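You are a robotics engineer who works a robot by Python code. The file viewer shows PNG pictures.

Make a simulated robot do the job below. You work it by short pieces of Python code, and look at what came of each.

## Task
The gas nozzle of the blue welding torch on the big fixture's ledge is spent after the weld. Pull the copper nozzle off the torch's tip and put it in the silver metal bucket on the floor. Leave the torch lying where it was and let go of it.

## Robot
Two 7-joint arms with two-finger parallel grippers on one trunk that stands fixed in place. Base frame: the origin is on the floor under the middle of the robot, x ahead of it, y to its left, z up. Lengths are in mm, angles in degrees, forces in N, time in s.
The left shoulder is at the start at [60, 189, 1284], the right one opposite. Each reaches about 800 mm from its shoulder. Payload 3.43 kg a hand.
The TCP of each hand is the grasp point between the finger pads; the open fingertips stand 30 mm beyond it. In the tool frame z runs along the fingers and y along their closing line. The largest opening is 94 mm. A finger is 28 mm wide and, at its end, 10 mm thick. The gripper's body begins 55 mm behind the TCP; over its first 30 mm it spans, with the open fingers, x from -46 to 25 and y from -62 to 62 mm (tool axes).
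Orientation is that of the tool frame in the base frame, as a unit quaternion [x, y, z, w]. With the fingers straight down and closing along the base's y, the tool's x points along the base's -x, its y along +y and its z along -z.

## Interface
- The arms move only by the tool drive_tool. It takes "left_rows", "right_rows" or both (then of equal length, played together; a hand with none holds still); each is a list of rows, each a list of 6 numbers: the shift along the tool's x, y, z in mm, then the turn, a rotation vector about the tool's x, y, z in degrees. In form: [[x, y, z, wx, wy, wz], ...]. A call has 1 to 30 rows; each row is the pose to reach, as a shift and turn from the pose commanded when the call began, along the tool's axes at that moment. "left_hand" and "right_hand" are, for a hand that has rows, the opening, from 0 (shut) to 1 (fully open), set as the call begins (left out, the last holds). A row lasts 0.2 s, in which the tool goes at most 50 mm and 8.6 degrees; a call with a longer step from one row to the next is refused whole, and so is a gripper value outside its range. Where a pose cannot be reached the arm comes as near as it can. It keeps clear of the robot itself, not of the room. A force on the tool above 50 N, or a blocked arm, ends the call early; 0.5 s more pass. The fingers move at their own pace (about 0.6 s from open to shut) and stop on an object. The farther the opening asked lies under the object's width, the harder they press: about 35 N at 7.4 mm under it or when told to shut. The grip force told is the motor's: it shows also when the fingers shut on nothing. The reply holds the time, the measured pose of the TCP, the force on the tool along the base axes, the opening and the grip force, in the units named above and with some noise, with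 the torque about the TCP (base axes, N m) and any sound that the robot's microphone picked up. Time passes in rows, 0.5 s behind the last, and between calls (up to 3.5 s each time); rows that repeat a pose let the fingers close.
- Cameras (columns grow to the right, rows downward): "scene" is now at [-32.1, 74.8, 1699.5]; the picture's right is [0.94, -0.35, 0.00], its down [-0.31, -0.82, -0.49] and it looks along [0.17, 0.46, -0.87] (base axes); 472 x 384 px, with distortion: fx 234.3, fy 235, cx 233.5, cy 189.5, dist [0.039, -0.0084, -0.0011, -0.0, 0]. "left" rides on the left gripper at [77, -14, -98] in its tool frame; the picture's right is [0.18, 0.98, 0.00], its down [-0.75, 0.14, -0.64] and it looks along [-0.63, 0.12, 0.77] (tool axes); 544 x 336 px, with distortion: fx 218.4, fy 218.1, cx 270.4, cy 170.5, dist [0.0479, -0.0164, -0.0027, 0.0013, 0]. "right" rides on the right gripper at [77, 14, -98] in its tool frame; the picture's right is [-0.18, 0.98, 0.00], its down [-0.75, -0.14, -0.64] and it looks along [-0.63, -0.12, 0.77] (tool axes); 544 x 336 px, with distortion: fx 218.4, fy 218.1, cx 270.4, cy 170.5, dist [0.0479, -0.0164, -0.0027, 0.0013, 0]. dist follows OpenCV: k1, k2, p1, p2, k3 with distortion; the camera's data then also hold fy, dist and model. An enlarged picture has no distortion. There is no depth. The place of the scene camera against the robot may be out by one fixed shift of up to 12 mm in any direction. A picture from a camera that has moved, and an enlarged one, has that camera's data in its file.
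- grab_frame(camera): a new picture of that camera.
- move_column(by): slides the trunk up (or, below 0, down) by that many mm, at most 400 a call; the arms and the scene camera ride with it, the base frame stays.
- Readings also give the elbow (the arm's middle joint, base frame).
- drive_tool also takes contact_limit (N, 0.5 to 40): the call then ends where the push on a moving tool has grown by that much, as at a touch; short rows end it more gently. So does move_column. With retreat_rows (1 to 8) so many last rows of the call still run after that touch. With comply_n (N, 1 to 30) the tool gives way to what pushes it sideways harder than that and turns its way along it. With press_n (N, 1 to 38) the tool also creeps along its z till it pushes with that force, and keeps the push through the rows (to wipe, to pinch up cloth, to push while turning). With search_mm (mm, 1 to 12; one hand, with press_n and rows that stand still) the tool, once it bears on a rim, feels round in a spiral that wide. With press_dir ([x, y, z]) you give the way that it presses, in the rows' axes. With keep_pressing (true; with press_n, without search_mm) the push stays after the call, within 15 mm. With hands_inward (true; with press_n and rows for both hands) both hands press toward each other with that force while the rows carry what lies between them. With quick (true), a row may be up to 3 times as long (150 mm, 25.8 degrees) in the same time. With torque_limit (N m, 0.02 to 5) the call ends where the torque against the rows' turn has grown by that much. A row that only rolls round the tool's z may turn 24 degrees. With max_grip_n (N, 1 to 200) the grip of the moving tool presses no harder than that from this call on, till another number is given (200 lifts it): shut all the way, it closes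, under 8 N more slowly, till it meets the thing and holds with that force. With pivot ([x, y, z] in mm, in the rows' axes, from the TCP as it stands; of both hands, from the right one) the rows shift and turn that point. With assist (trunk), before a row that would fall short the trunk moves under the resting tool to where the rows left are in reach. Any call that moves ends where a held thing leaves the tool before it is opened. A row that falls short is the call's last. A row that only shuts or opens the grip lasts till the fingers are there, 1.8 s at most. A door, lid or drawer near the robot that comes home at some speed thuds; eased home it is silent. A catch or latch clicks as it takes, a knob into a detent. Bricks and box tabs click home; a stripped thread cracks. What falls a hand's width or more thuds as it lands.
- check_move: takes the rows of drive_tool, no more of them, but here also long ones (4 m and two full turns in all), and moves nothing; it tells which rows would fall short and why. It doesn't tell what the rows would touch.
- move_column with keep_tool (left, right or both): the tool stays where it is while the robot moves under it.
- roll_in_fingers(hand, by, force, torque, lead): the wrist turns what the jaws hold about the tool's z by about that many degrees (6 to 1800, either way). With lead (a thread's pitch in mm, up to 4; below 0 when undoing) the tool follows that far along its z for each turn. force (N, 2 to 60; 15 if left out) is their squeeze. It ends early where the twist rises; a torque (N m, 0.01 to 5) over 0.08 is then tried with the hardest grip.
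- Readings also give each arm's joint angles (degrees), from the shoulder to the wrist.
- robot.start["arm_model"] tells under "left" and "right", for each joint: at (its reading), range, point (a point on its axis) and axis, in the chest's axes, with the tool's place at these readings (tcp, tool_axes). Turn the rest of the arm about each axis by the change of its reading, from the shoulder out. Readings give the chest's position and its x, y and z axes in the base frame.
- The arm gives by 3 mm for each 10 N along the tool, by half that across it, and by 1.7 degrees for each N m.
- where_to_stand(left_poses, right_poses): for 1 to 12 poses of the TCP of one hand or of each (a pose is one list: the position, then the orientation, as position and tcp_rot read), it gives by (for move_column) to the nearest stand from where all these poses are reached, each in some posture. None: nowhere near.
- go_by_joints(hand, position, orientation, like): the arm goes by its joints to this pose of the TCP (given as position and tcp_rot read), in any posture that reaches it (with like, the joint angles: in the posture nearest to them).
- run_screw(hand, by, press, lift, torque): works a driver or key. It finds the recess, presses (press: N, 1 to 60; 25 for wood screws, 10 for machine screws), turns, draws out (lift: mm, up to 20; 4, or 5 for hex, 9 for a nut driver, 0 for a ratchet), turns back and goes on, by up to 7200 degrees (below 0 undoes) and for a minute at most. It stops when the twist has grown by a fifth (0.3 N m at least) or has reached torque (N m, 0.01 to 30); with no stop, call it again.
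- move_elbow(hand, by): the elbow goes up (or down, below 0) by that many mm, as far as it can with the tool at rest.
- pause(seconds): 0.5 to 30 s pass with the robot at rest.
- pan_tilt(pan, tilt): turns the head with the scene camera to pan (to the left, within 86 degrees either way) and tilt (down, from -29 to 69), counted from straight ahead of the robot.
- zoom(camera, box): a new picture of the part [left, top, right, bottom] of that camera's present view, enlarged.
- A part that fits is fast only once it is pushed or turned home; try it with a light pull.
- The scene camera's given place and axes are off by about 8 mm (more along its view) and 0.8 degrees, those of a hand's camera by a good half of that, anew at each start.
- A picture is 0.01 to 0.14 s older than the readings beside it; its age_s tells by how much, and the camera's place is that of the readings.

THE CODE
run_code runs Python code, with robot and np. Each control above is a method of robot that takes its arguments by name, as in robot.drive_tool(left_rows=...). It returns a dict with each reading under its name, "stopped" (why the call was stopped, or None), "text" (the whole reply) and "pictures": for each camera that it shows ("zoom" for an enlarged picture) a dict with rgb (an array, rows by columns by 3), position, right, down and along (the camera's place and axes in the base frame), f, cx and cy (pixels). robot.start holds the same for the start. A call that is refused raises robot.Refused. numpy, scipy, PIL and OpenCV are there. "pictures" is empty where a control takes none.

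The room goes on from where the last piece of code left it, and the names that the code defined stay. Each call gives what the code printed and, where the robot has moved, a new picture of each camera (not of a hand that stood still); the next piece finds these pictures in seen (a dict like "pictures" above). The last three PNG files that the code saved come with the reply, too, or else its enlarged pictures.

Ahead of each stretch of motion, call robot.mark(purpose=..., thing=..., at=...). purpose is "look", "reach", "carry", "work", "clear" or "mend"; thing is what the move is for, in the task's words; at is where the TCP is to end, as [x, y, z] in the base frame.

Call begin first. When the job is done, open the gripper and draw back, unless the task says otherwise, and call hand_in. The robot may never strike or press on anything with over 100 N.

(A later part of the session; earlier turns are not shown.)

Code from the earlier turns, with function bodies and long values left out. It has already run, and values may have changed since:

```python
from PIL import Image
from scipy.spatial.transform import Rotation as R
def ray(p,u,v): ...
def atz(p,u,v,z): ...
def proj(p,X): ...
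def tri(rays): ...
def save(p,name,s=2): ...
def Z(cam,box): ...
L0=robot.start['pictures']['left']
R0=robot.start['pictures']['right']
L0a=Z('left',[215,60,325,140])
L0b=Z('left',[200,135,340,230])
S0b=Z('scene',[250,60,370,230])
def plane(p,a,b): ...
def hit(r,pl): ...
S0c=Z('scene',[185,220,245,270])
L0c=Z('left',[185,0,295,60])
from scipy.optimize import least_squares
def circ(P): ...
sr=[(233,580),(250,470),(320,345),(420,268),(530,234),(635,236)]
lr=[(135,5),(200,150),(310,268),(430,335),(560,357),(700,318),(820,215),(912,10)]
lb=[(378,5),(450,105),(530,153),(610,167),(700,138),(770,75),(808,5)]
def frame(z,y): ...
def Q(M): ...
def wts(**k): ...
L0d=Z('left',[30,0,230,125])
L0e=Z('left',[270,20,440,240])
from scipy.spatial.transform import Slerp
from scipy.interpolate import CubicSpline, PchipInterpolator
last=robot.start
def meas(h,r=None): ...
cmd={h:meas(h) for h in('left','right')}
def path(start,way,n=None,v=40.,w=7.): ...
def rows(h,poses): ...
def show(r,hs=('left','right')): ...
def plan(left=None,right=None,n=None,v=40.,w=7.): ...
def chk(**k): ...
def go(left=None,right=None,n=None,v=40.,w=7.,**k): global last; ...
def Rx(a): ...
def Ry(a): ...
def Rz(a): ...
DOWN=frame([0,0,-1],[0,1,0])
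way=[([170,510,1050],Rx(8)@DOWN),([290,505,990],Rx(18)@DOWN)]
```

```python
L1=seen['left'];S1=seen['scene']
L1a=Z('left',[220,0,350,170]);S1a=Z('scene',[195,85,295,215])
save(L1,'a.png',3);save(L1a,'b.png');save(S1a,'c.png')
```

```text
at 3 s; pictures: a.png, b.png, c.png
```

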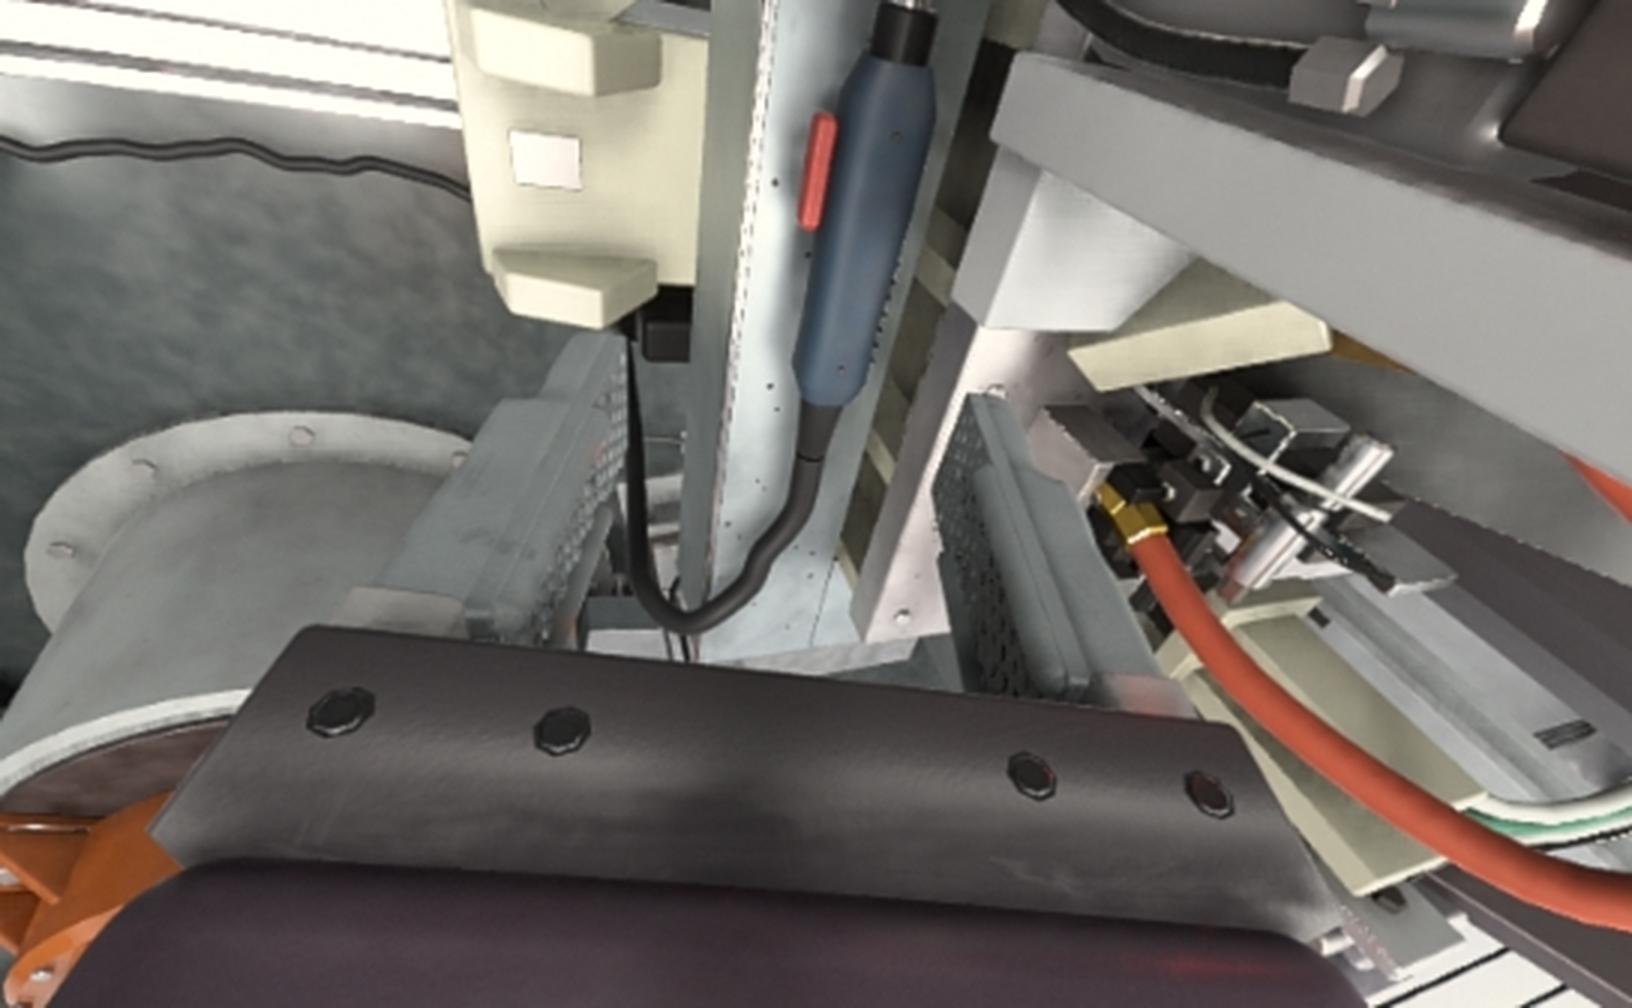

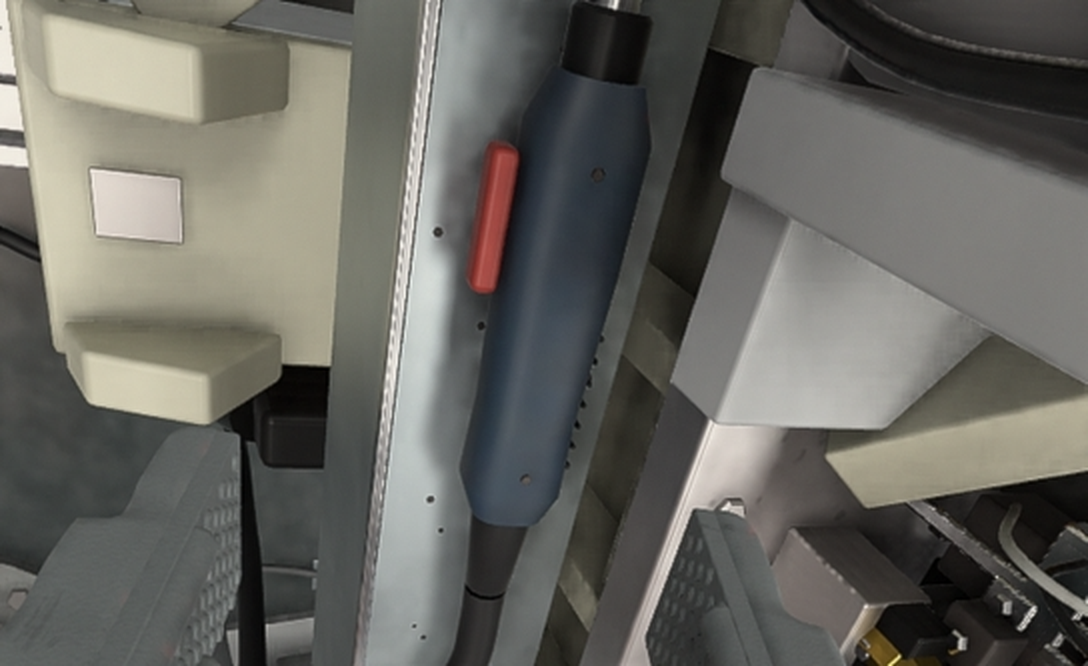

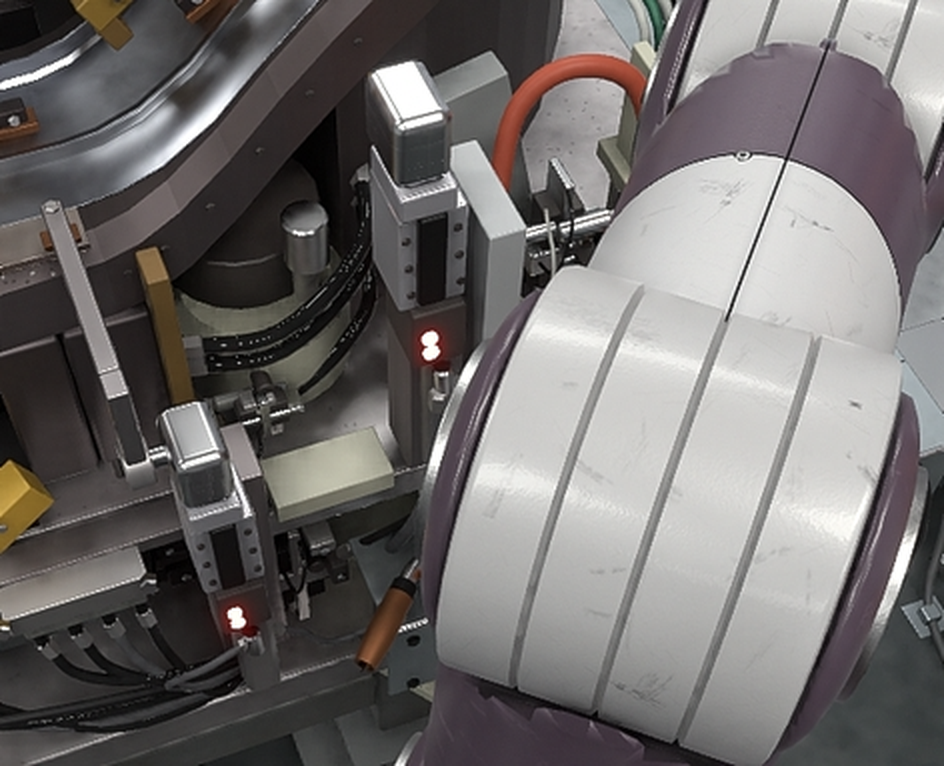

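```python
def T2(a,pa,b,pb,sa=2,sb=2):return tri([ray(a,(pa[0]+.5)/sa-.5,(pa[1]+.5)/sa-.5),ray(b,(pb[0]+.5)/sb-.5,(pb[1]+.5)/sb-.5)])
def AZ(p,uv,z,s=2):return atz(p,(uv[0]+.5)/s-.5,(uv[1]+.5)/s-.5,z)
for n,a,b in [('screw1',(581,189),(598,175)),('screw2',(523,421),(526,479)),('spot1',(455,178),(438,232)),('spot2',(449,397),(430,499)),('spot3',(461,427),(441,530)),('spot4',(442,526),(423,637)),('gap',(496,517),(484,598)),('trig0',(505,130),(503,144)),('trig1',(484,248),(482,291)),('postfoot',(624,468),(672,385))]:
    print(n,T2(L0b,a,L1a,b))
print('tip',T2(L0a,(386,125),S1a,(367,665)),'base',T2(L0a,(567,388),S1a,(401,594)))
print('led',T2(L0b,(785,577),S1a,(430,353)),'fit',T2(L0b,(748,532),S1a,(441,372)))
print('nut',T2(L0b,(725,395),L1,(1340,75),2,3))
print('cream',T2(L0b,(278,215),L1a,(210,422)))
```

```text
screw1 (array([260.771, 593.889, 813.834]), [0.27123321489186947, 0.27123321489195684])
screw2 (array([362.325, 594.613, 812.887]), [0.12092030521101432, 0.12092030521090597])
spot1 (array([290.739, 558.941, 778.167]), [0.2456089770537564, 0.24560897705378115])
spot2 (array([392.789, 571.965, 776.237]), [0.2566531436679863, 0.25665314366811104])
spot3 (array([407.228, 578.725, 776.902]), [0.4718129292742867, 0.4718129292742396])
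spot4 (array([467.271, 580.028, 775.007]), [0.6832857135843264, 0.6832857135840319])
gap (array([427.397, 595.458, 799.938]), [0.3696652098216181, 0.36966520982164763])
trig0 (array([260.273, 570.832, 791.072]), [0.20649519174665962, 0.2064951917466505])
trig1 (array([302.261, 570.831, 797.123]), [0.3741308508759879, 0.3741308508760796])
postfoot (array([302.577, 609.152, 875.668]), [8.00154730725906, 8.001547307259017])
tip (array([107.816, 522.501, 787.934]), [1.283333988296994, 1.2833339882969064]) base (array([151.49 , 567.237, 794.769]), [2.0416496952054413, 2.041649695205466])
led (array([ 186.153,  609.666, 1010.196]), [1.6595448635005257, 1.659544863500611]) fit (array([192.636, 605.878, 994.727]), [2.7866187860551728, 2.786618786055256])
nut (array([209.815, 614.664, 952.829]), [5.94775201654766, 5.947752016547847])
cream (array([425.624, 494.786, 647.043]), [0.9900686553765929, 0.9900686553765539])
at 3 s; pictures: none, as the robot has not moved
```

```python
pl1=plane(L1,(1030/3,55/3),(1625/3,262/3));pl2=plane(L1,(1000/3,145/3),(1625/3,478/3))
print(pl1,pl2)
print(hit(ray(S1a,492/2,238/2),pl1),hit(ray(S1a,523/2,230/2),pl2))
def aty(p,uv,y,s=2):
    o,d=ray(p,(uv[0]+.5)/s-.5,(uv[1]+.5)/s-.5);return o+d*(y-o[1])/d[1]
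for y in (605,615,625,635):
    print(y,[aty(L1a,q,y).round() for q in [(755,68),(722,172),(735,190),(792,218),(672,385),(712,420),(888,428)]],aty(L1,(862,640),y,3).round())
    print('   ',[aty(L0b,q,y).round() for q in [(665,186),(682,187),(648,235),(655,375),(625,430),(624,468),(660,472),(597,630)]])
print('plate corner',T2(L1,(864,640),S0b,(452,372),3,2),'bolt',T2(L1,(902,617),S0b,(422,362),3,2))
def crop(p,box,name,s=5):
    im=Image.fromarray(np.array(p['rgb']).astype(np.uint8)).crop(box);im.resize((im.width*s,im.height*s),Image.LANCZOS).save(name)
crop(L0b,(250,60,420,333),'a.png',4)
L1b=Z('left',[270,90,370,230]);save(L1b,'b.png')
for q in [(523,120),(650,145),(492,300),(610,315),(478,385),(590,395),(461,470),(560,490)]:print(q,AZ(L1a,q,795))
```

```text
(array([ 212.5,  462.6, 1078.9]), array([ 0.996, -0.091, -0.004])) (array([ 212.5,  462.6, 1078.9]), array([ 0.969, -0.245,  0.001]))
[ 226.534  614.953 1088.567] [ 255.577  632.698 1067.895]
605 [array([225., 605., 859.]), array([247., 605., 860.]), array([250., 605., 868.]), array([249., 605., 894.]), array([300., 605., 869.]), array([299., 605., 892.]), array([273., 605., 948.])] [477. 605. 891.]
    [array([214., 605., 871.]), array([201., 605., 888.]), array([232., 605., 868.]), array([235., 605., 916.]), array([266., 605., 905.]), array([269., 605., 915.]), array([237., 605., 945.]), array([304., 605., 938.])]
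615 [array([226., 615., 844.]), array([250., 615., 844.]), array([252., 615., 853.]), array([251., 615., 881.]), array([306., 615., 854.]), array([305., 615., 879.]), array([278., 615., 939.])] [496. 615. 878.]
    [array([245., 615., 828.]), array([230., 615., 847.]), array([266., 615., 825.]), array([269., 615., 880.]), array([305., 615., 867.]), array([308., 615., 879.]), array([271., 615., 912.]), array([348., 615., 905.])]
625 [array([227., 625., 829.]), array([252., 625., 829.]), array([255., 625., 838.]), array([254., 625., 867.]), array([312., 625., 839.]), array([311., 625., 866.]), array([282., 625., 930.])] [515. 625. 865.]
    [array([276., 625., 785.]), array([260., 625., 807.]), array([300., 625., 782.]), array([304., 625., 843.]), array([343., 625., 829.]), array([347., 625., 842.]), array([306., 625., 880.]), array([393., 625., 872.])]
635 [array([228., 635., 813.]), array([255., 635., 814.]), array([257., 635., 823.]), array([257., 635., 854.]), array([318., 635., 825.]), array([318., 635., 853.]), array([286., 635., 920.])] [533. 635. 852.]
    [array([308., 635., 742.]), array([289., 635., 767.]), array([334., 635., 739.]), array([338., 635., 807.]), array([382., 635., 791.]), array([386., 635., 806.]), array([341., 635., 848.]), array([437., 635., 839.])]
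plate corner (array([528.44 , 632.239, 854.826]), [1.5569347040564345, 1.5569347040567243]) bolt (array([501.574, 648.948, 861.557]), [0.6424019995139589, 0.6424019995138205])
(523, 120) [252.757 574.463 795.   ]
(650, 145) [253.624 618.228 795.   ]
(492, 300) [305.315 575.383 795.   ]
(610, 315) [306.749 620.571 795.   ]
(478, 385) [335.114 576.146 795.   ]
(590, 395) [336.619 621.399 795.   ]
(461, 470) [369.067 575.805 795.   ]
(560, 490) [377.269 619.727 795.   ]
at 3 s; pictures: a.png, b.png
```

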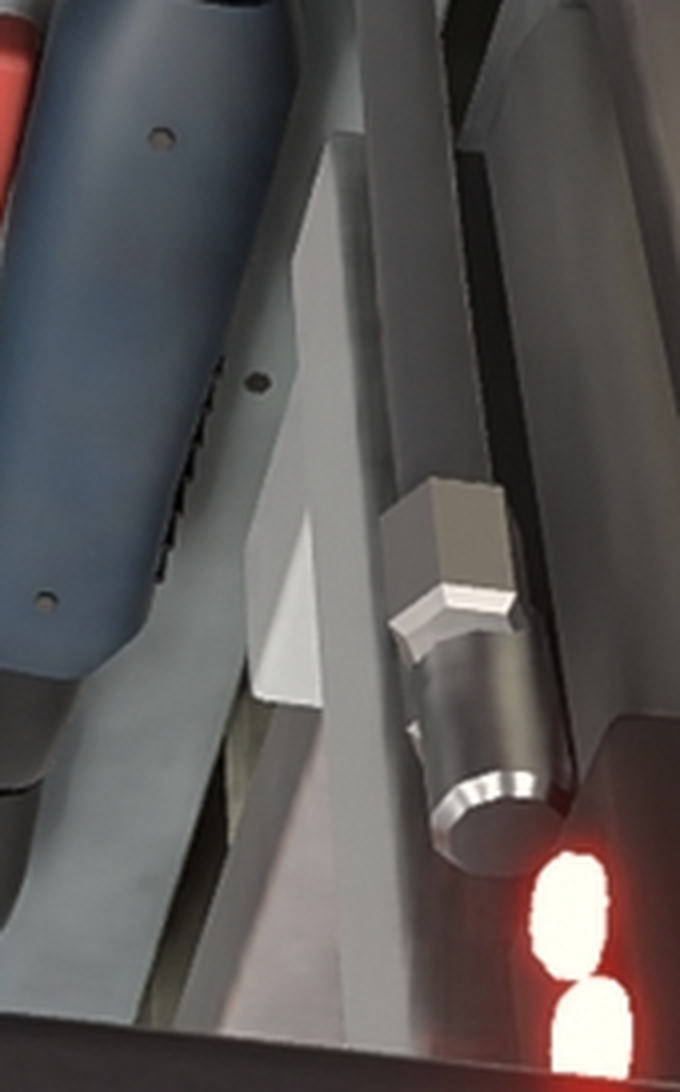

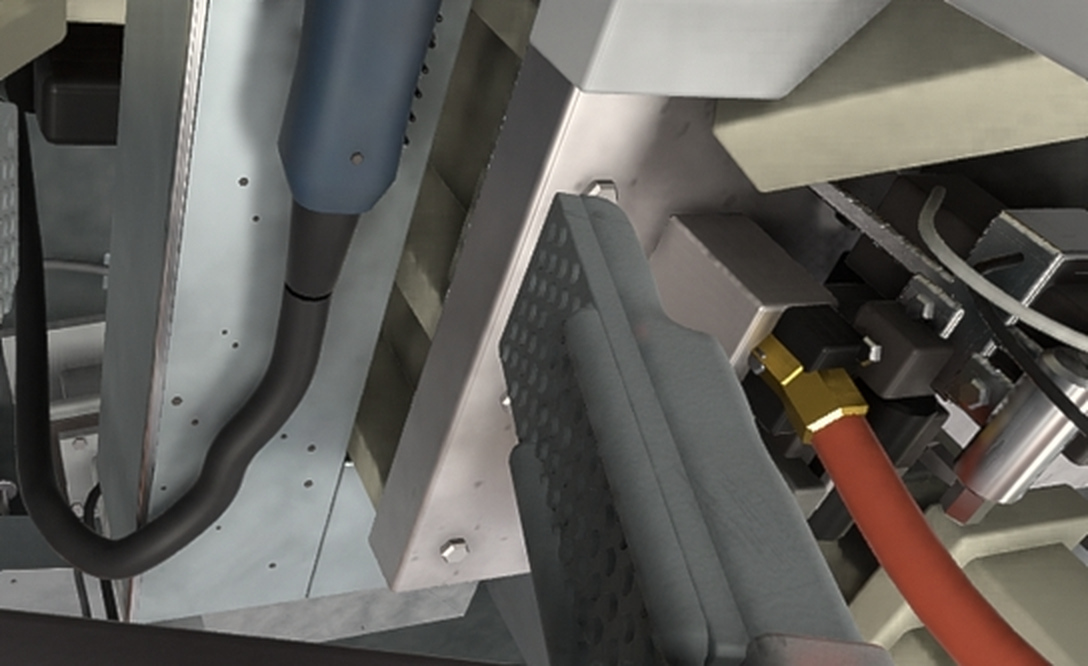

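```python
def line2(pa,pb,x):
    A=np.array([pa[1],pb[1],[1,0,0]]);return np.linalg.solve(A,[pa[1]@pa[0],pb[1]@pb[0],x])
c=lambda u,v:(250+u/4-.4,60+v/4-.4)
h=lambda u,v:(u/2-.25,v/2-.25)
for x in (330,400):
    print('upper',line2(plane(L0b,c(322,712),c(218,1040)),plane(L1b,h(577,92),h(390,588)),x),'lower',line2(plane(L0b,c(283,705),c(178,1030)),plane(L1b,h(532,50),h(370,538)),x))
print('hose',T2(L1,(1150,540),S0b,(315,285),3,2))
for q in [(1150,545),(1200,640),(1300,740),(1450,840),(1620,900)]:
    best=min((tri([ray(L1,q[0]/3,q[1]/3),ray(S0b,u/2,v/2)]) for u,v in [(315,v) for v in range(200,300,4)]+[(312,185),(305,172),(295,163),(280,160)]),key=lambda t:t[1][0]);print(q,best)
for z in (855,880,900,930):print(z,'box',AZ(L1b,(648,260),z),AZ(L1b,(672,215),z),AZ(L1b,(760,308),z),'cream',AZ(L1b,(714,128),z),AZ(L1b,(762,190),z),'bolt',AZ(L1b,(598,190),z))
# gripper outline in tool frame
p,M=meas('left')
def tool_ray(P,uv,s):
    o,d=ray(P,uv[0]/s,uv[1]/s);return M.T@(o-p),M.T@d
def tat(P,uv,s,ax,val):
    o,d=tool_ray(P,uv,s);return o+d*(val-o[ax])/d[ax]
print('cam',tool_ray(L1,(0,0),1)[0])
print('pad end',tat(L1b,(557,195),2,1,35.6),tat(L1b,(500,350),2,1,35.6))
for q in [(557,195),(622,203),(660,310),(720,340),(880,650),(660,660)]:print(q,tat(L1b,q,2,0,13))
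for x in (15,20,25):print('rail',tat(L1,(305,628),3,0,x),tat(L1,(1232,725),3,0,x),'purple',tat(L1,(200,868),3,0,x),tat(L1,(1320,965),3,0,x))
for q in [(525,140),(650,160),(497,290),(610,300),(470,400),(575,425)]:print(q,AZ(L0b,q,795))
```

```text
upper [330.    633.198 855.404] lower [330.    635.49  825.485]
upper [400.    635.492 852.35 ] lower [400.    636.105 825.244]
hose (array([422.259, 757.708, 894.547]), [5.419895916597896, 5.419895916598102])
(1150, 545) (array([478.657, 845.262, 845.714]), [0.06093148184604412, 0.06093148184590841])
(1200, 640) (array([376.258, 679.358, 984.065]), [0.06724285121922924, 0.06724285121920624])
(1300, 740) (array([ 356.892,  656.003, 1031.781]), [0.24131443030163366, 0.24131443030167288])
(1450, 840) (array([ 366.67 ,  687.593, 1063.031]), [0.18220195204590367, 0.18220195204601375])
(1620, 900) (array([ 362.554,  721.288, 1087.912]), [2.1802967944177576, 2.1802967944177403])
855 box [373.9   683.697 855.   ] [356.998 684.705 855.   ] [395.933 742.539 855.   ] cream [327.152 684.893 855.   ] [347.951 715.135 855.   ] bolt [348.157 653.414 855.   ]
880 box [355.879 659.01  880.   ] [340.863 659.905 880.   ] [375.451 711.282 880.   ] cream [314.351 660.073 880.   ] [332.827 686.938 880.   ] bolt [333.01  632.109 880.   ]
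900 box [341.462 639.26  900.   ] [327.956 640.066 900.   ] [359.066 686.276 900.   ] cream [304.109 640.216 900.   ] [320.728 664.38  900.   ] bolt [320.892 615.064 900.   ]
930 box [319.836 609.636 930.   ] [308.595 610.306 930.   ] [334.488 648.767 930.   ] cream [288.747 610.432 930.   ] [302.579 630.543 930.   ] bolt [302.716 589.497 930.   ]
cam [ 77.21  -13.308 -98.547]
pad end [10.09  35.6   32.693] [-17.457  35.6    31.323]
(557, 195) [13.    33.48  27.004]
(622, 203) [13.    43.095 27.949]
(660, 310) [13.    41.668  2.44 ]
(720, 340) [13.    47.927 -1.91 ]
(880, 650) [ 13.     48.55  -45.049]
(660, 660) [ 13.     27.582 -48.799]
rail [ 15.    -54.443 -53.5  ] [ 15.     51.471 -52.316] purple [ 15.    -49.297 -76.481] [ 15.     46.356 -77.786]
rail [ 20.    -51.137 -57.12 ] [ 20.     46.265 -56.032] purple [ 20.    -46.404 -78.254] [ 20.     41.56  -79.454]
rail [ 25.    -47.831 -60.741] [ 25.     41.058 -59.748] purple [ 25.    -43.512 -80.028] [ 25.     36.765 -81.123]
(525, 140) [259.9   576.861 795.   ]
(650, 160) [260.239 615.831 795.   ]
(497, 290) [321.279 578.379 795.   ]
(610, 300) [318.712 615.809 795.   ]
(470, 400) [373.661 577.438 795.   ]
(575, 425) [379.215 616.036 795.   ]
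at 3 s; pictures: none, as the robot has not moved
```

```python
Mg=Rx(14)@DOWN;Cg=np.array([330,597,796.]);Pg=Cg-21*Mg[:,2]
way=[(Pg-120*Mg[:,2],Mg),(Pg-50*Mg[:,2]-3*Mg[:,1],Mg)]
print(Pg,[w[0] for w in way])
chk(left=way+[(Pg,Mg)])
robot.mark(purpose='reach',thing='blue welding torch',at=list(map(float,Pg)))
r=go(left=way,left_hand=50/94,v=30)
L2=robot.grab_frame(camera='left')['pictures']['left'];L2a=Z('left',[170,30,400,230]);save(L2,'a.png',3);save(L2a,'b.png')
```

```text
[330.    591.92  816.376] [array([330.   , 562.889, 932.812]), array([330.   , 576.913, 864.165])]
8 rows: every row is in reach
t 5.0 stopped None chest [1.5, 2.3, 1283.5]
left [328.  575.5 864.1] [ 0.     0.993  0.12  -0.003] F [-0.8, -0.5, -0.2] T [-0.01, 0.02, 0.0] w 50.0 g 0.0 q [51.5, 59.0, 44.8, 50.6, -31.4, 17.1, -22.0] elb [236.2, 410.5, 1295.7]
  > left joints allow a turn about the tool's z of: [170.0, -210.0]
at 5 s; pictures: scene, left, a.png, b.png
```

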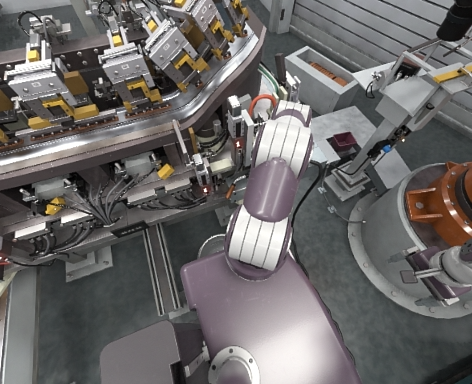

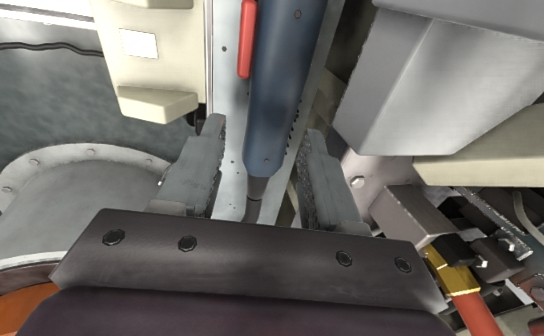

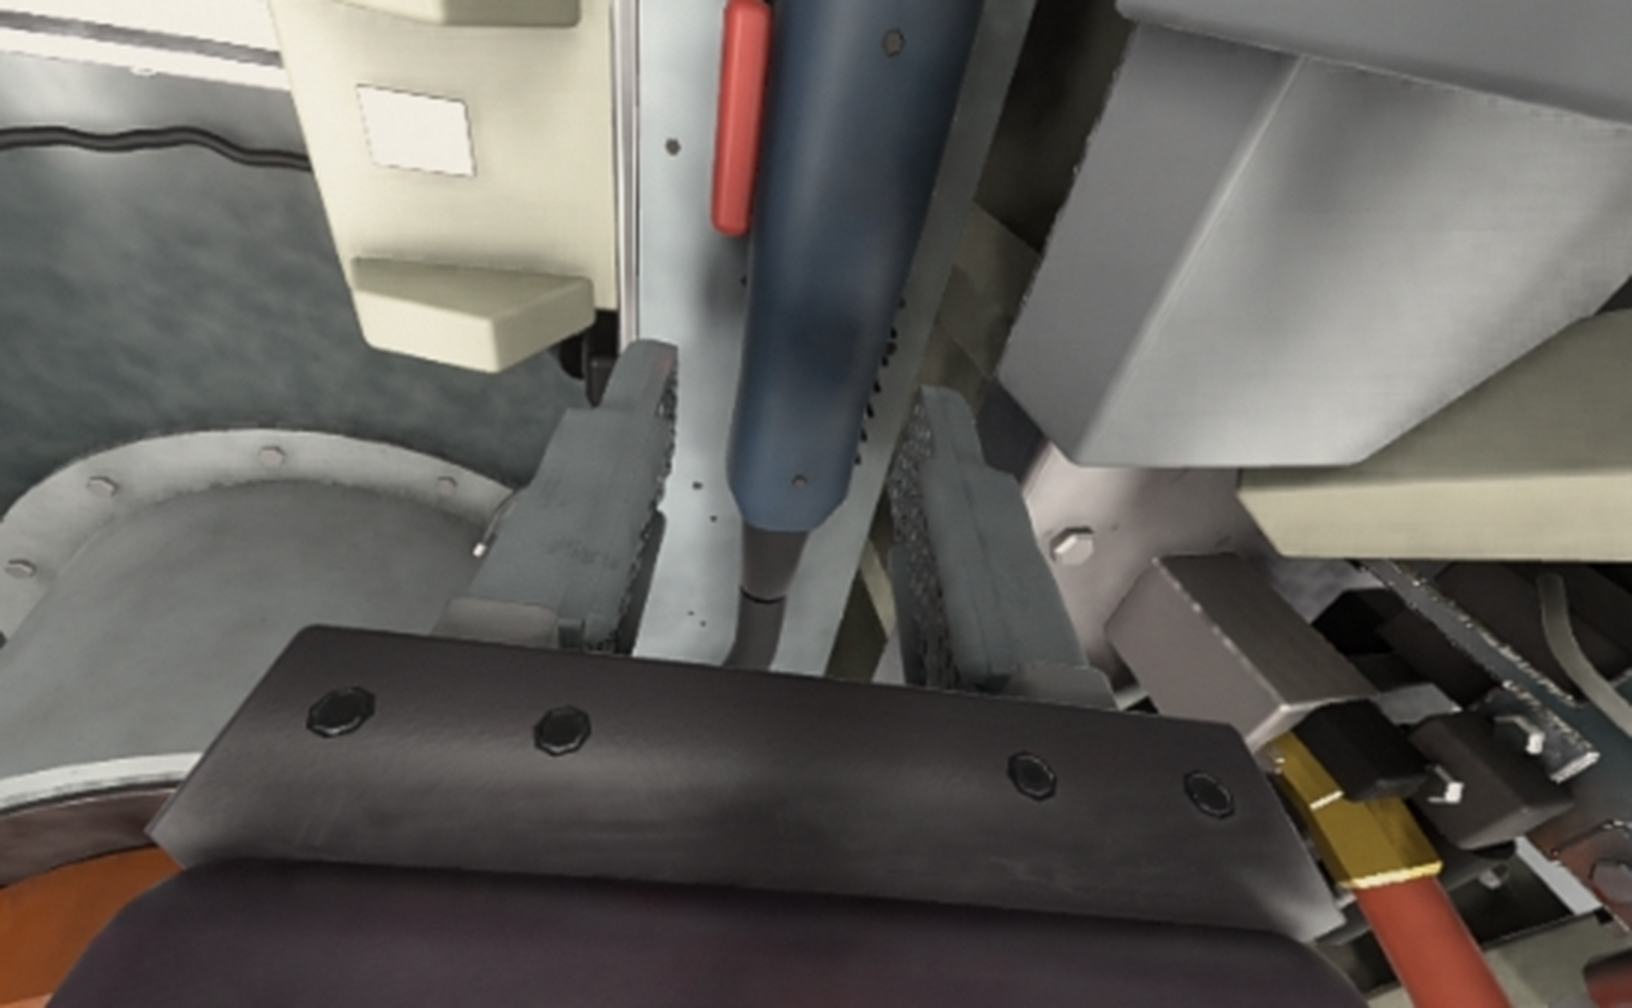

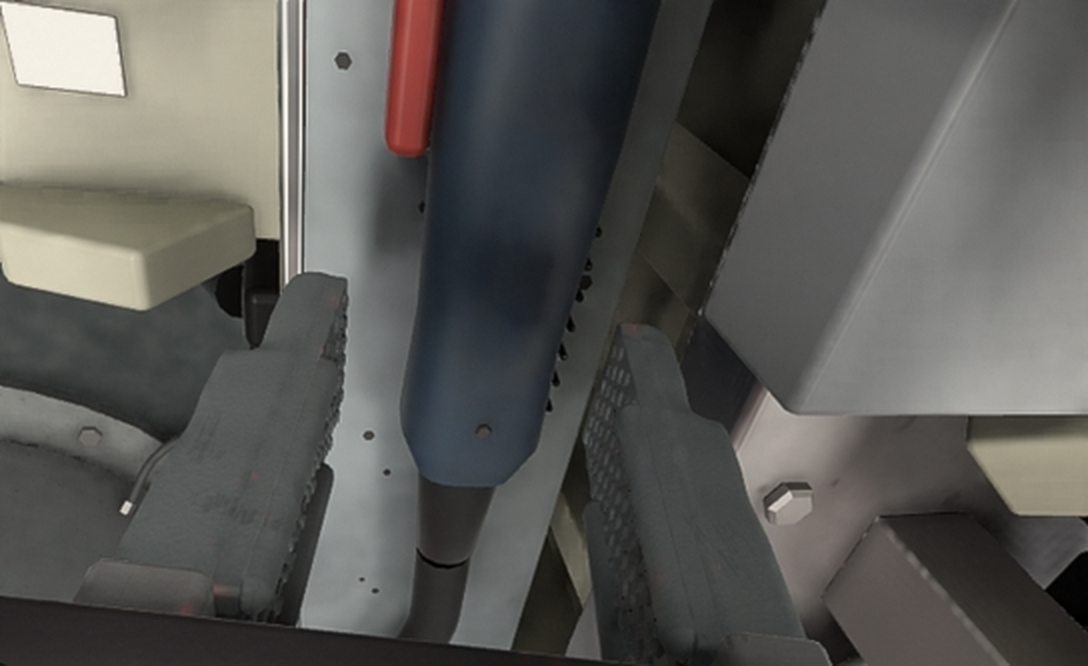

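```python
print(L2['position'],L2a['position'])
def TN(*a):return tri([ray(p,(q[0]+.5)/s-.5,(q[1]+.5)/s-.5) for p,q,s in a])
print('screw1',TN((L0b,(581,189),2),(L1a,(598,175),2),(L2,(892,43),3)))
print('screw2',TN((L0b,(523,421),2),(L1a,(526,479),2),(L2a,(484,431),2)))
print('spot1',TN((L0b,(455,178),2),(L1a,(438,232),2),(L2a,(343,61),2)))
print('spot2',TN((L0b,(449,397),2),(L1a,(430,499),2),(L2a,(368,435),2)))
print('brk low',TN((L0b,(623,432),2),(L1a,(672,385),2),(L2a,(703,313),2)))
print('brk up',TN((L0b,(626,468),2),(L1a,(712,420),2),(L2a,(793,412),2)))
print('box',TN((L1b,(672,215),2),(L2,(1155,560),3)),TN((L1b,(648,260),2),(L2,(1107,628),3)))
print('cream',TN((L1b,(714,128),2),(L2,(1238,492),3)),TN((L1b,(762,190),2),(L2,(1283,555),3)))
print('trig end',AZ(L2a,(408,156),800))
for q in [(431,150),(620,170),(420,290),(585,270),(402,400),(552,380)]:print(q,AZ(L2a,q,797))
print('plate upper',line2(plane(L0b,c(322,712),c(218,1040)),plane(L2a,h(765,390),h(737,450)),330), line2(plane(L1b,h(577,92),h(390,588)),plane(L2a,h(765,390),h(737,450)),330))
AM=robot.start['arm_model']
def fk(hd,q,dz=0):
    m=AM[hd];T=np.eye(4);pts=[]
    for i in range(7):
        a=np.array(m['axis'][i]);pt=np.array(m['point'][i]);Rm=R.from_rotvec(a/np.linalg.norm(a)*np.radians(q[i]-m['at'][i])).as_matrix()
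        pts.append((T@np.r_[pt,1])[:3]);E=np.eye(4);E[:3,:3]=Rm;E[:3,3]=pt-Rm@pt;T=T@E
    o=np.array([1.3,2,1282+dz])
    return (T@np.r_[m['tcp'],1])[:3]+o,T[:3,:3]@np.array(m['tool_axes']).T,np.array(pts)+o
def ik(hd,p,M,q0,dz=0):
    rg=np.array(AM[hd]['range']);q0=np.clip(q0,rg[:,0]+1,rg[:,1]-1)
    def f(q):
        a,b,_=fk(hd,q,dz);return np.r_[a-p,200*R.from_matrix(M.T@b).as_rotvec(),.01*(q-q0)]
    s=least_squares(f,q0,bounds=(rg[:,0],rg[:,1]));return s.x,np.linalg.norm(s.fun[:6])
print(fk('left',last['left_joint angles']))
```

```text
[252.5 538.7 954.9] [252.5 538.7 954.9]
screw1 (array([261.36 , 593.226, 812.646]), [1.1195834472747215, 1.0522321275431306, 2.0013826115159854])
screw2 (array([363.196, 593.749, 812.652]), [1.0170390588748413, 1.2615825993778038, 2.229042794231566])
spot1 (array([290.836, 557.742, 778.618]), [1.4014588390203109, 0.87674970083097, 2.2399744670577366])
spot2 (array([391.989, 570.465, 778.046]), [1.4961776010547092, 1.0430484690394455, 2.3917598817564487])
brk low (array([305.45 , 611.839, 860.505]), [5.93284171503948, 1.8386254180756452, 4.401949776951081])
brk up (array([306.429, 614.768, 879.928]), [0.4619120027399309, 1.3378561491248708, 1.3811869766125313])
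box (array([357.692, 683.104, 855.277]), [1.511958206412225, 1.5119582064122299]) (array([361.134, 659.954, 874.362]), [4.15759672429111, 4.157596724291035])
cream (array([319.561, 666.995, 872.229]), [1.460573667752944, 1.460573667752972]) (array([337.667, 692.839, 873.995]), [1.4808906332084995, 1.4808906332083271])
trig end [302.55  567.484 800.   ]
(431, 150) [301.783 572.729 797.   ]
(620, 170) [301.446 616.498 797.   ]
(420, 290) [334.109 574.246 797.   ]
(585, 270) [326.186 614.774 797.   ]
(402, 400) [366.312 573.252 797.   ]
(552, 380) [359.021 614.097 797.   ]
plate upper [330.    634.314 851.558] [330.    646.224 838.345]
(array([327.888, 575.608, 865.984]), array([[-1.   , -0.001, -0.003],
       [-0.002,  0.97 ,  0.243],
       [ 0.003,  0.243, -0.97 ]]), array([[  60.6  ,  188.8  , 1182.8  ],
       [  60.63 ,  188.649, 1282.8  ],
       [ 145.188,  294.943, 1364.772],
       [ 236.149,  409.28 , 1293.525],
       [ 278.971,  463.167, 1230.56 ],
       [ 328.548,  525.694, 1064.814],
       [ 328.254,  542.714,  996.915]]))
at 5 s; pictures: none, as the robot has not moved
```

```python
Cg=np.array([331,596.5,796.5]);Pg=Cg-21*Mg[:,2]
robot.mark(purpose='reach',thing='blue welding torch',at=list(map(float,Pg)))
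r=go(left=[(Pg-22*Mg[:,2]-0.5*Mg[:,1],Mg),(Pg,Mg)],n=5,contact_limit=6)
if r['stopped'] is None:
    r=go(left=[(Pg,Mg)],n=1,left_hand=0.0)
```

```text
t 7.7 stopped stopped in row 5 (left hand): the force on the tool changed by as much as was asked; the commanded pose now lies on the row's line, as far along as the tool got chest [1.1, 1.9, 1283.5]
left [330.1 588.6 820.2] [ 0.     0.993  0.119 -0.003] F [-1.5, 0.2, 2.1] T [-0.05, 0.03, 0.0] w 50.3 g 0.2 q [52.4, 72.1, 37.5, 43.5, -28.5, 18.1, -26.0] elb [237.4, 417.2, 1247.3]
  > left joints allow a turn about the tool's z of: [160.0, -210.0]
  > stopped in row 5 (left hand): the force on the tool changed by as much as was asked; the commanded pose now lies on the row's line, as far along as the tool got
at 8 s; pictures: scene, left
```

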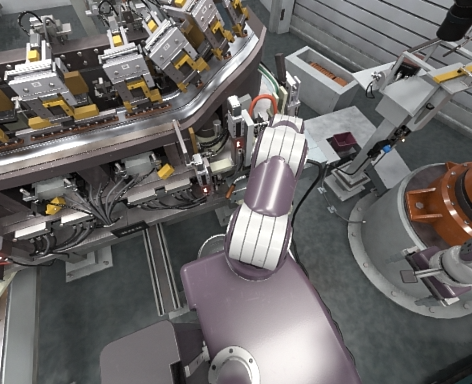

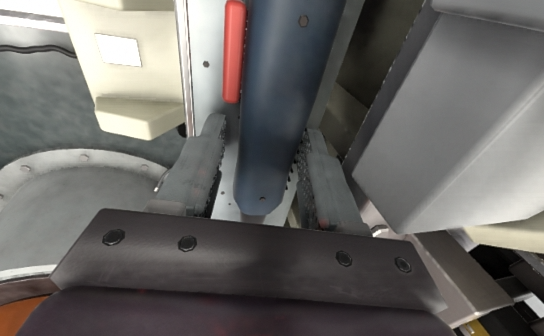

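```python
L3=seen['left'];L3a=Z('left',[170,60,380,225]);save(L3a,'a.png');S3=seen['scene'];S3a=Z('scene',[205,165,255,205]);save(S3a,'b.png')
p,M=meas('left')
print(tri([ray(L3,303,20.5),ray(L2,892/3-.33,43/3-.33),ray(L0b,290.3,94.3)]))
```

```text
(array([262.236, 593.048, 811.036]), [0.337676908396249, 1.3323446314309817, 1.6485365319911838])
at 8 s; pictures: a.png, b.png
```

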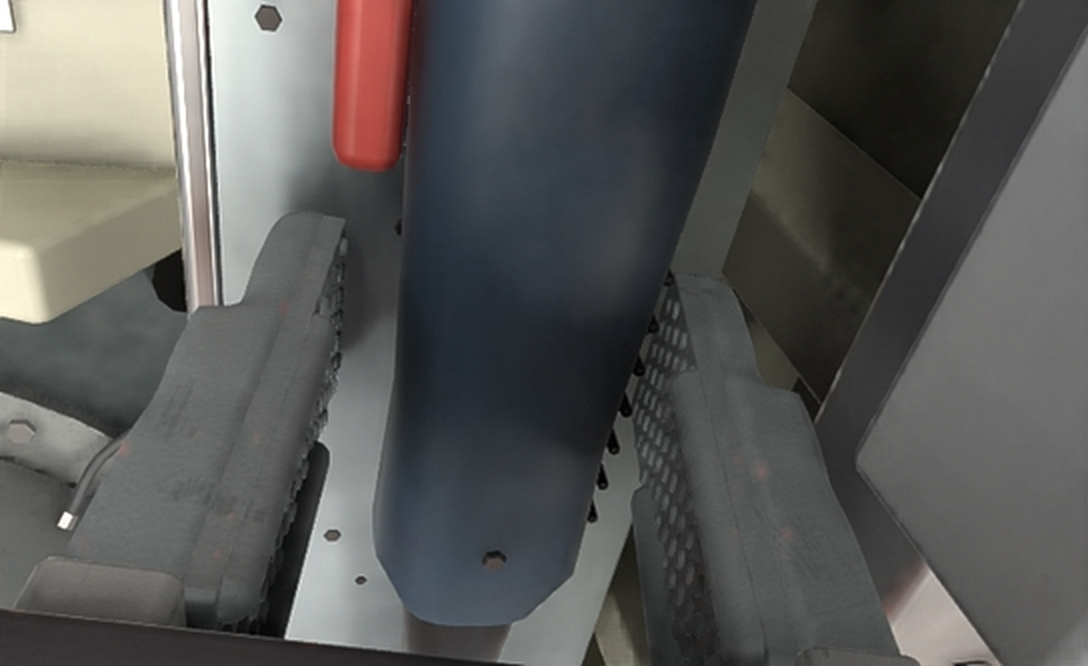

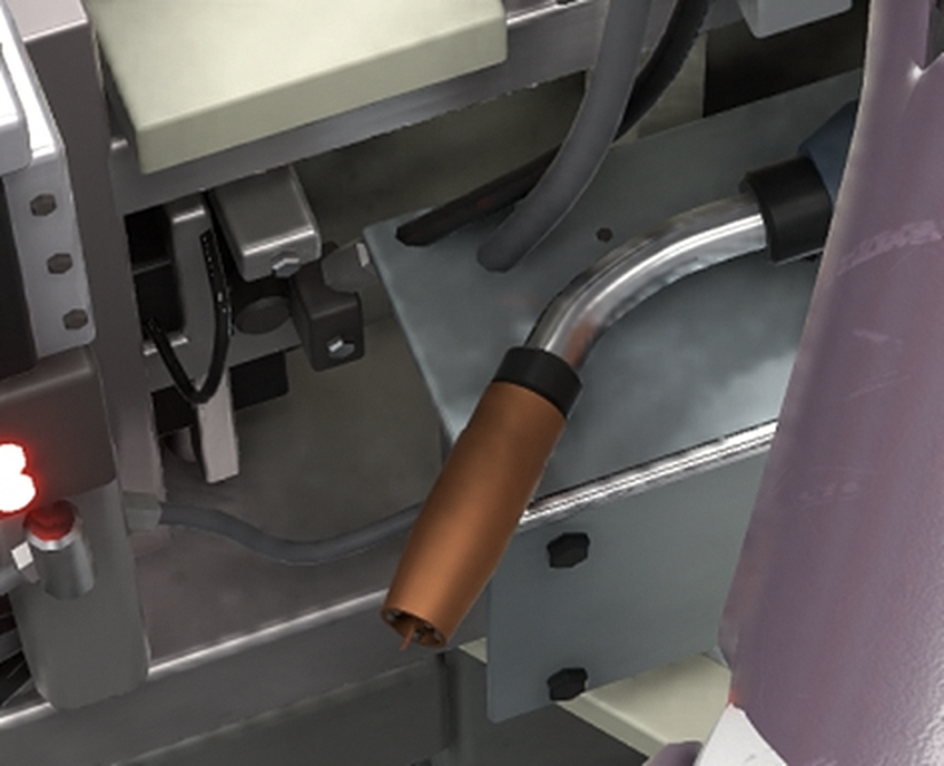

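```python
p,M=meas('left');cmd['left']=(p,Mg)
Pg=p+np.array([0,2.5,-0.7])
r=go(left=[(Pg,Mg)],n=4,left_hand=0.0)
G0=meas('left');L4=robot.grab_frame(camera='left')['pictures']['left'];L4a=Z('left',[170,60,380,225]);save(L4a,'a.png');S4a=Z('scene',[205,165,255,205]);save(S4a,'b.png')
```

```text
t 8.8 stopped None chest [1.3, 1.3, 1283.5]
left [330.2 590.  821.1] [ 0.001  0.993  0.118 -0.002] F [1.0, -2.8, 2.7] T [-0.11, 0.04, 0.05] w 37.3 g 34.9 q [52.6, 72.4, 36.9, 43.6, -27.8, 18.2, -26.9] elb [239.0, 420.6, 1245.2]
  > left joints allow a turn about the tool's z of: [160.0, -210.0]
at 9 s; pictures: scene, left, a.png, b.png
```

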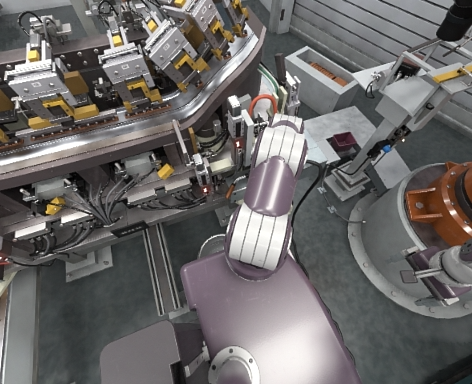

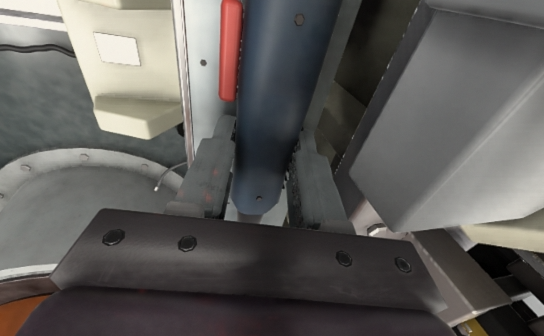

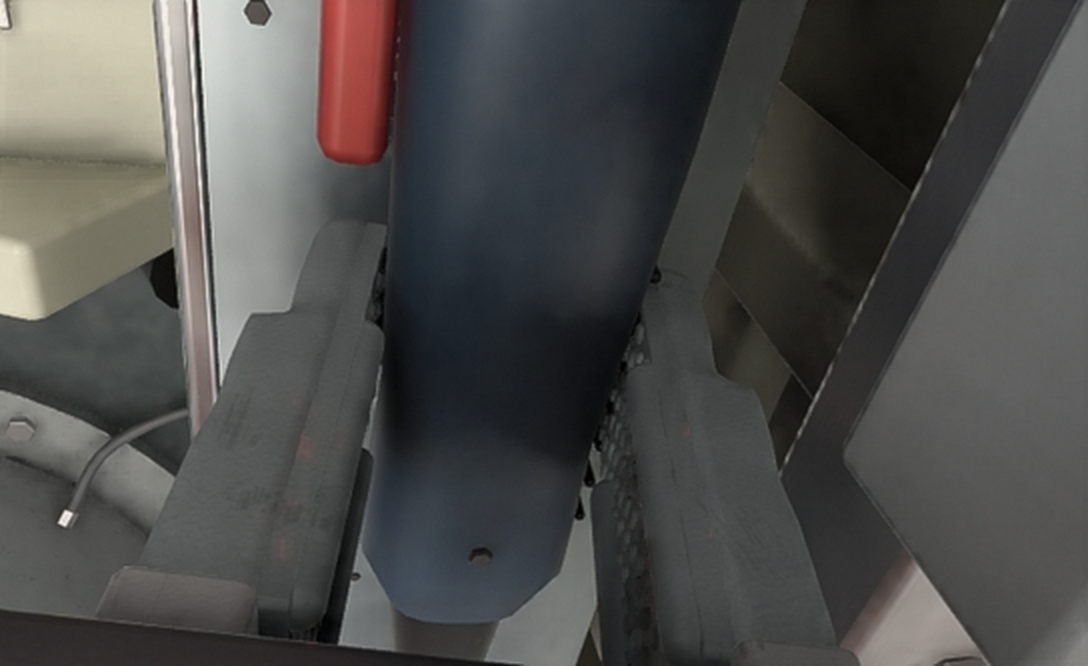

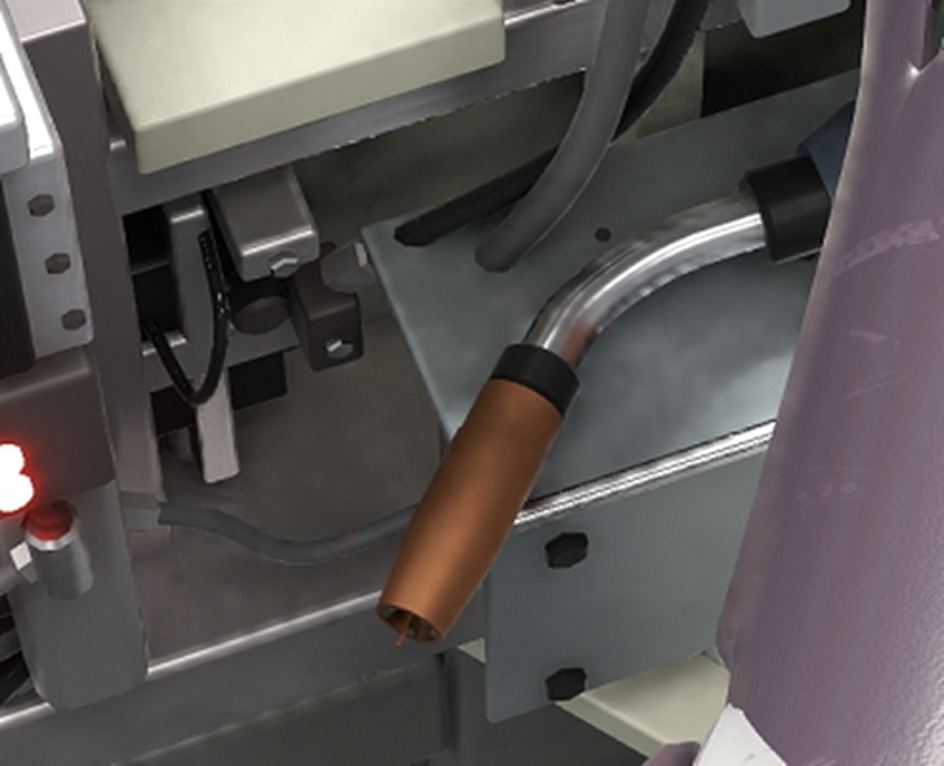

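```python
robot.mark(purpose='carry',thing='blue welding torch',at=[430,450,950])
r=go(left=[(Pg+np.array([0,-7,20]),Mg)],n=4)
L5a=Z('left',[170,60,380,225]);save(L5a,'a.png');S5a=Z('scene',[205,165,255,205]);save(S5a,'b.png');S5b=Z('scene',[270,130,350,200]);save(S5b,'c.png')
```

```text
t 10.7 stopped None chest [2.6, 3.3, 1283.8]
left [330.6 584.  839. ] [ 0.001  0.993  0.12  -0.001] F [0.7, 0.2, -7.7] T [0.03, -0.08, -0.02] w 37.3 g 34.7 q [52.0, 65.8, 41.1, 47.1, -30.2, 17.1, -24.0] elb [240.0, 415.2, 1268.9]
  > left joints allow a turn about the tool's z of: [170.0, -210.0]
at 11 s; pictures: scene, left, a.png, b.png, c.png
```

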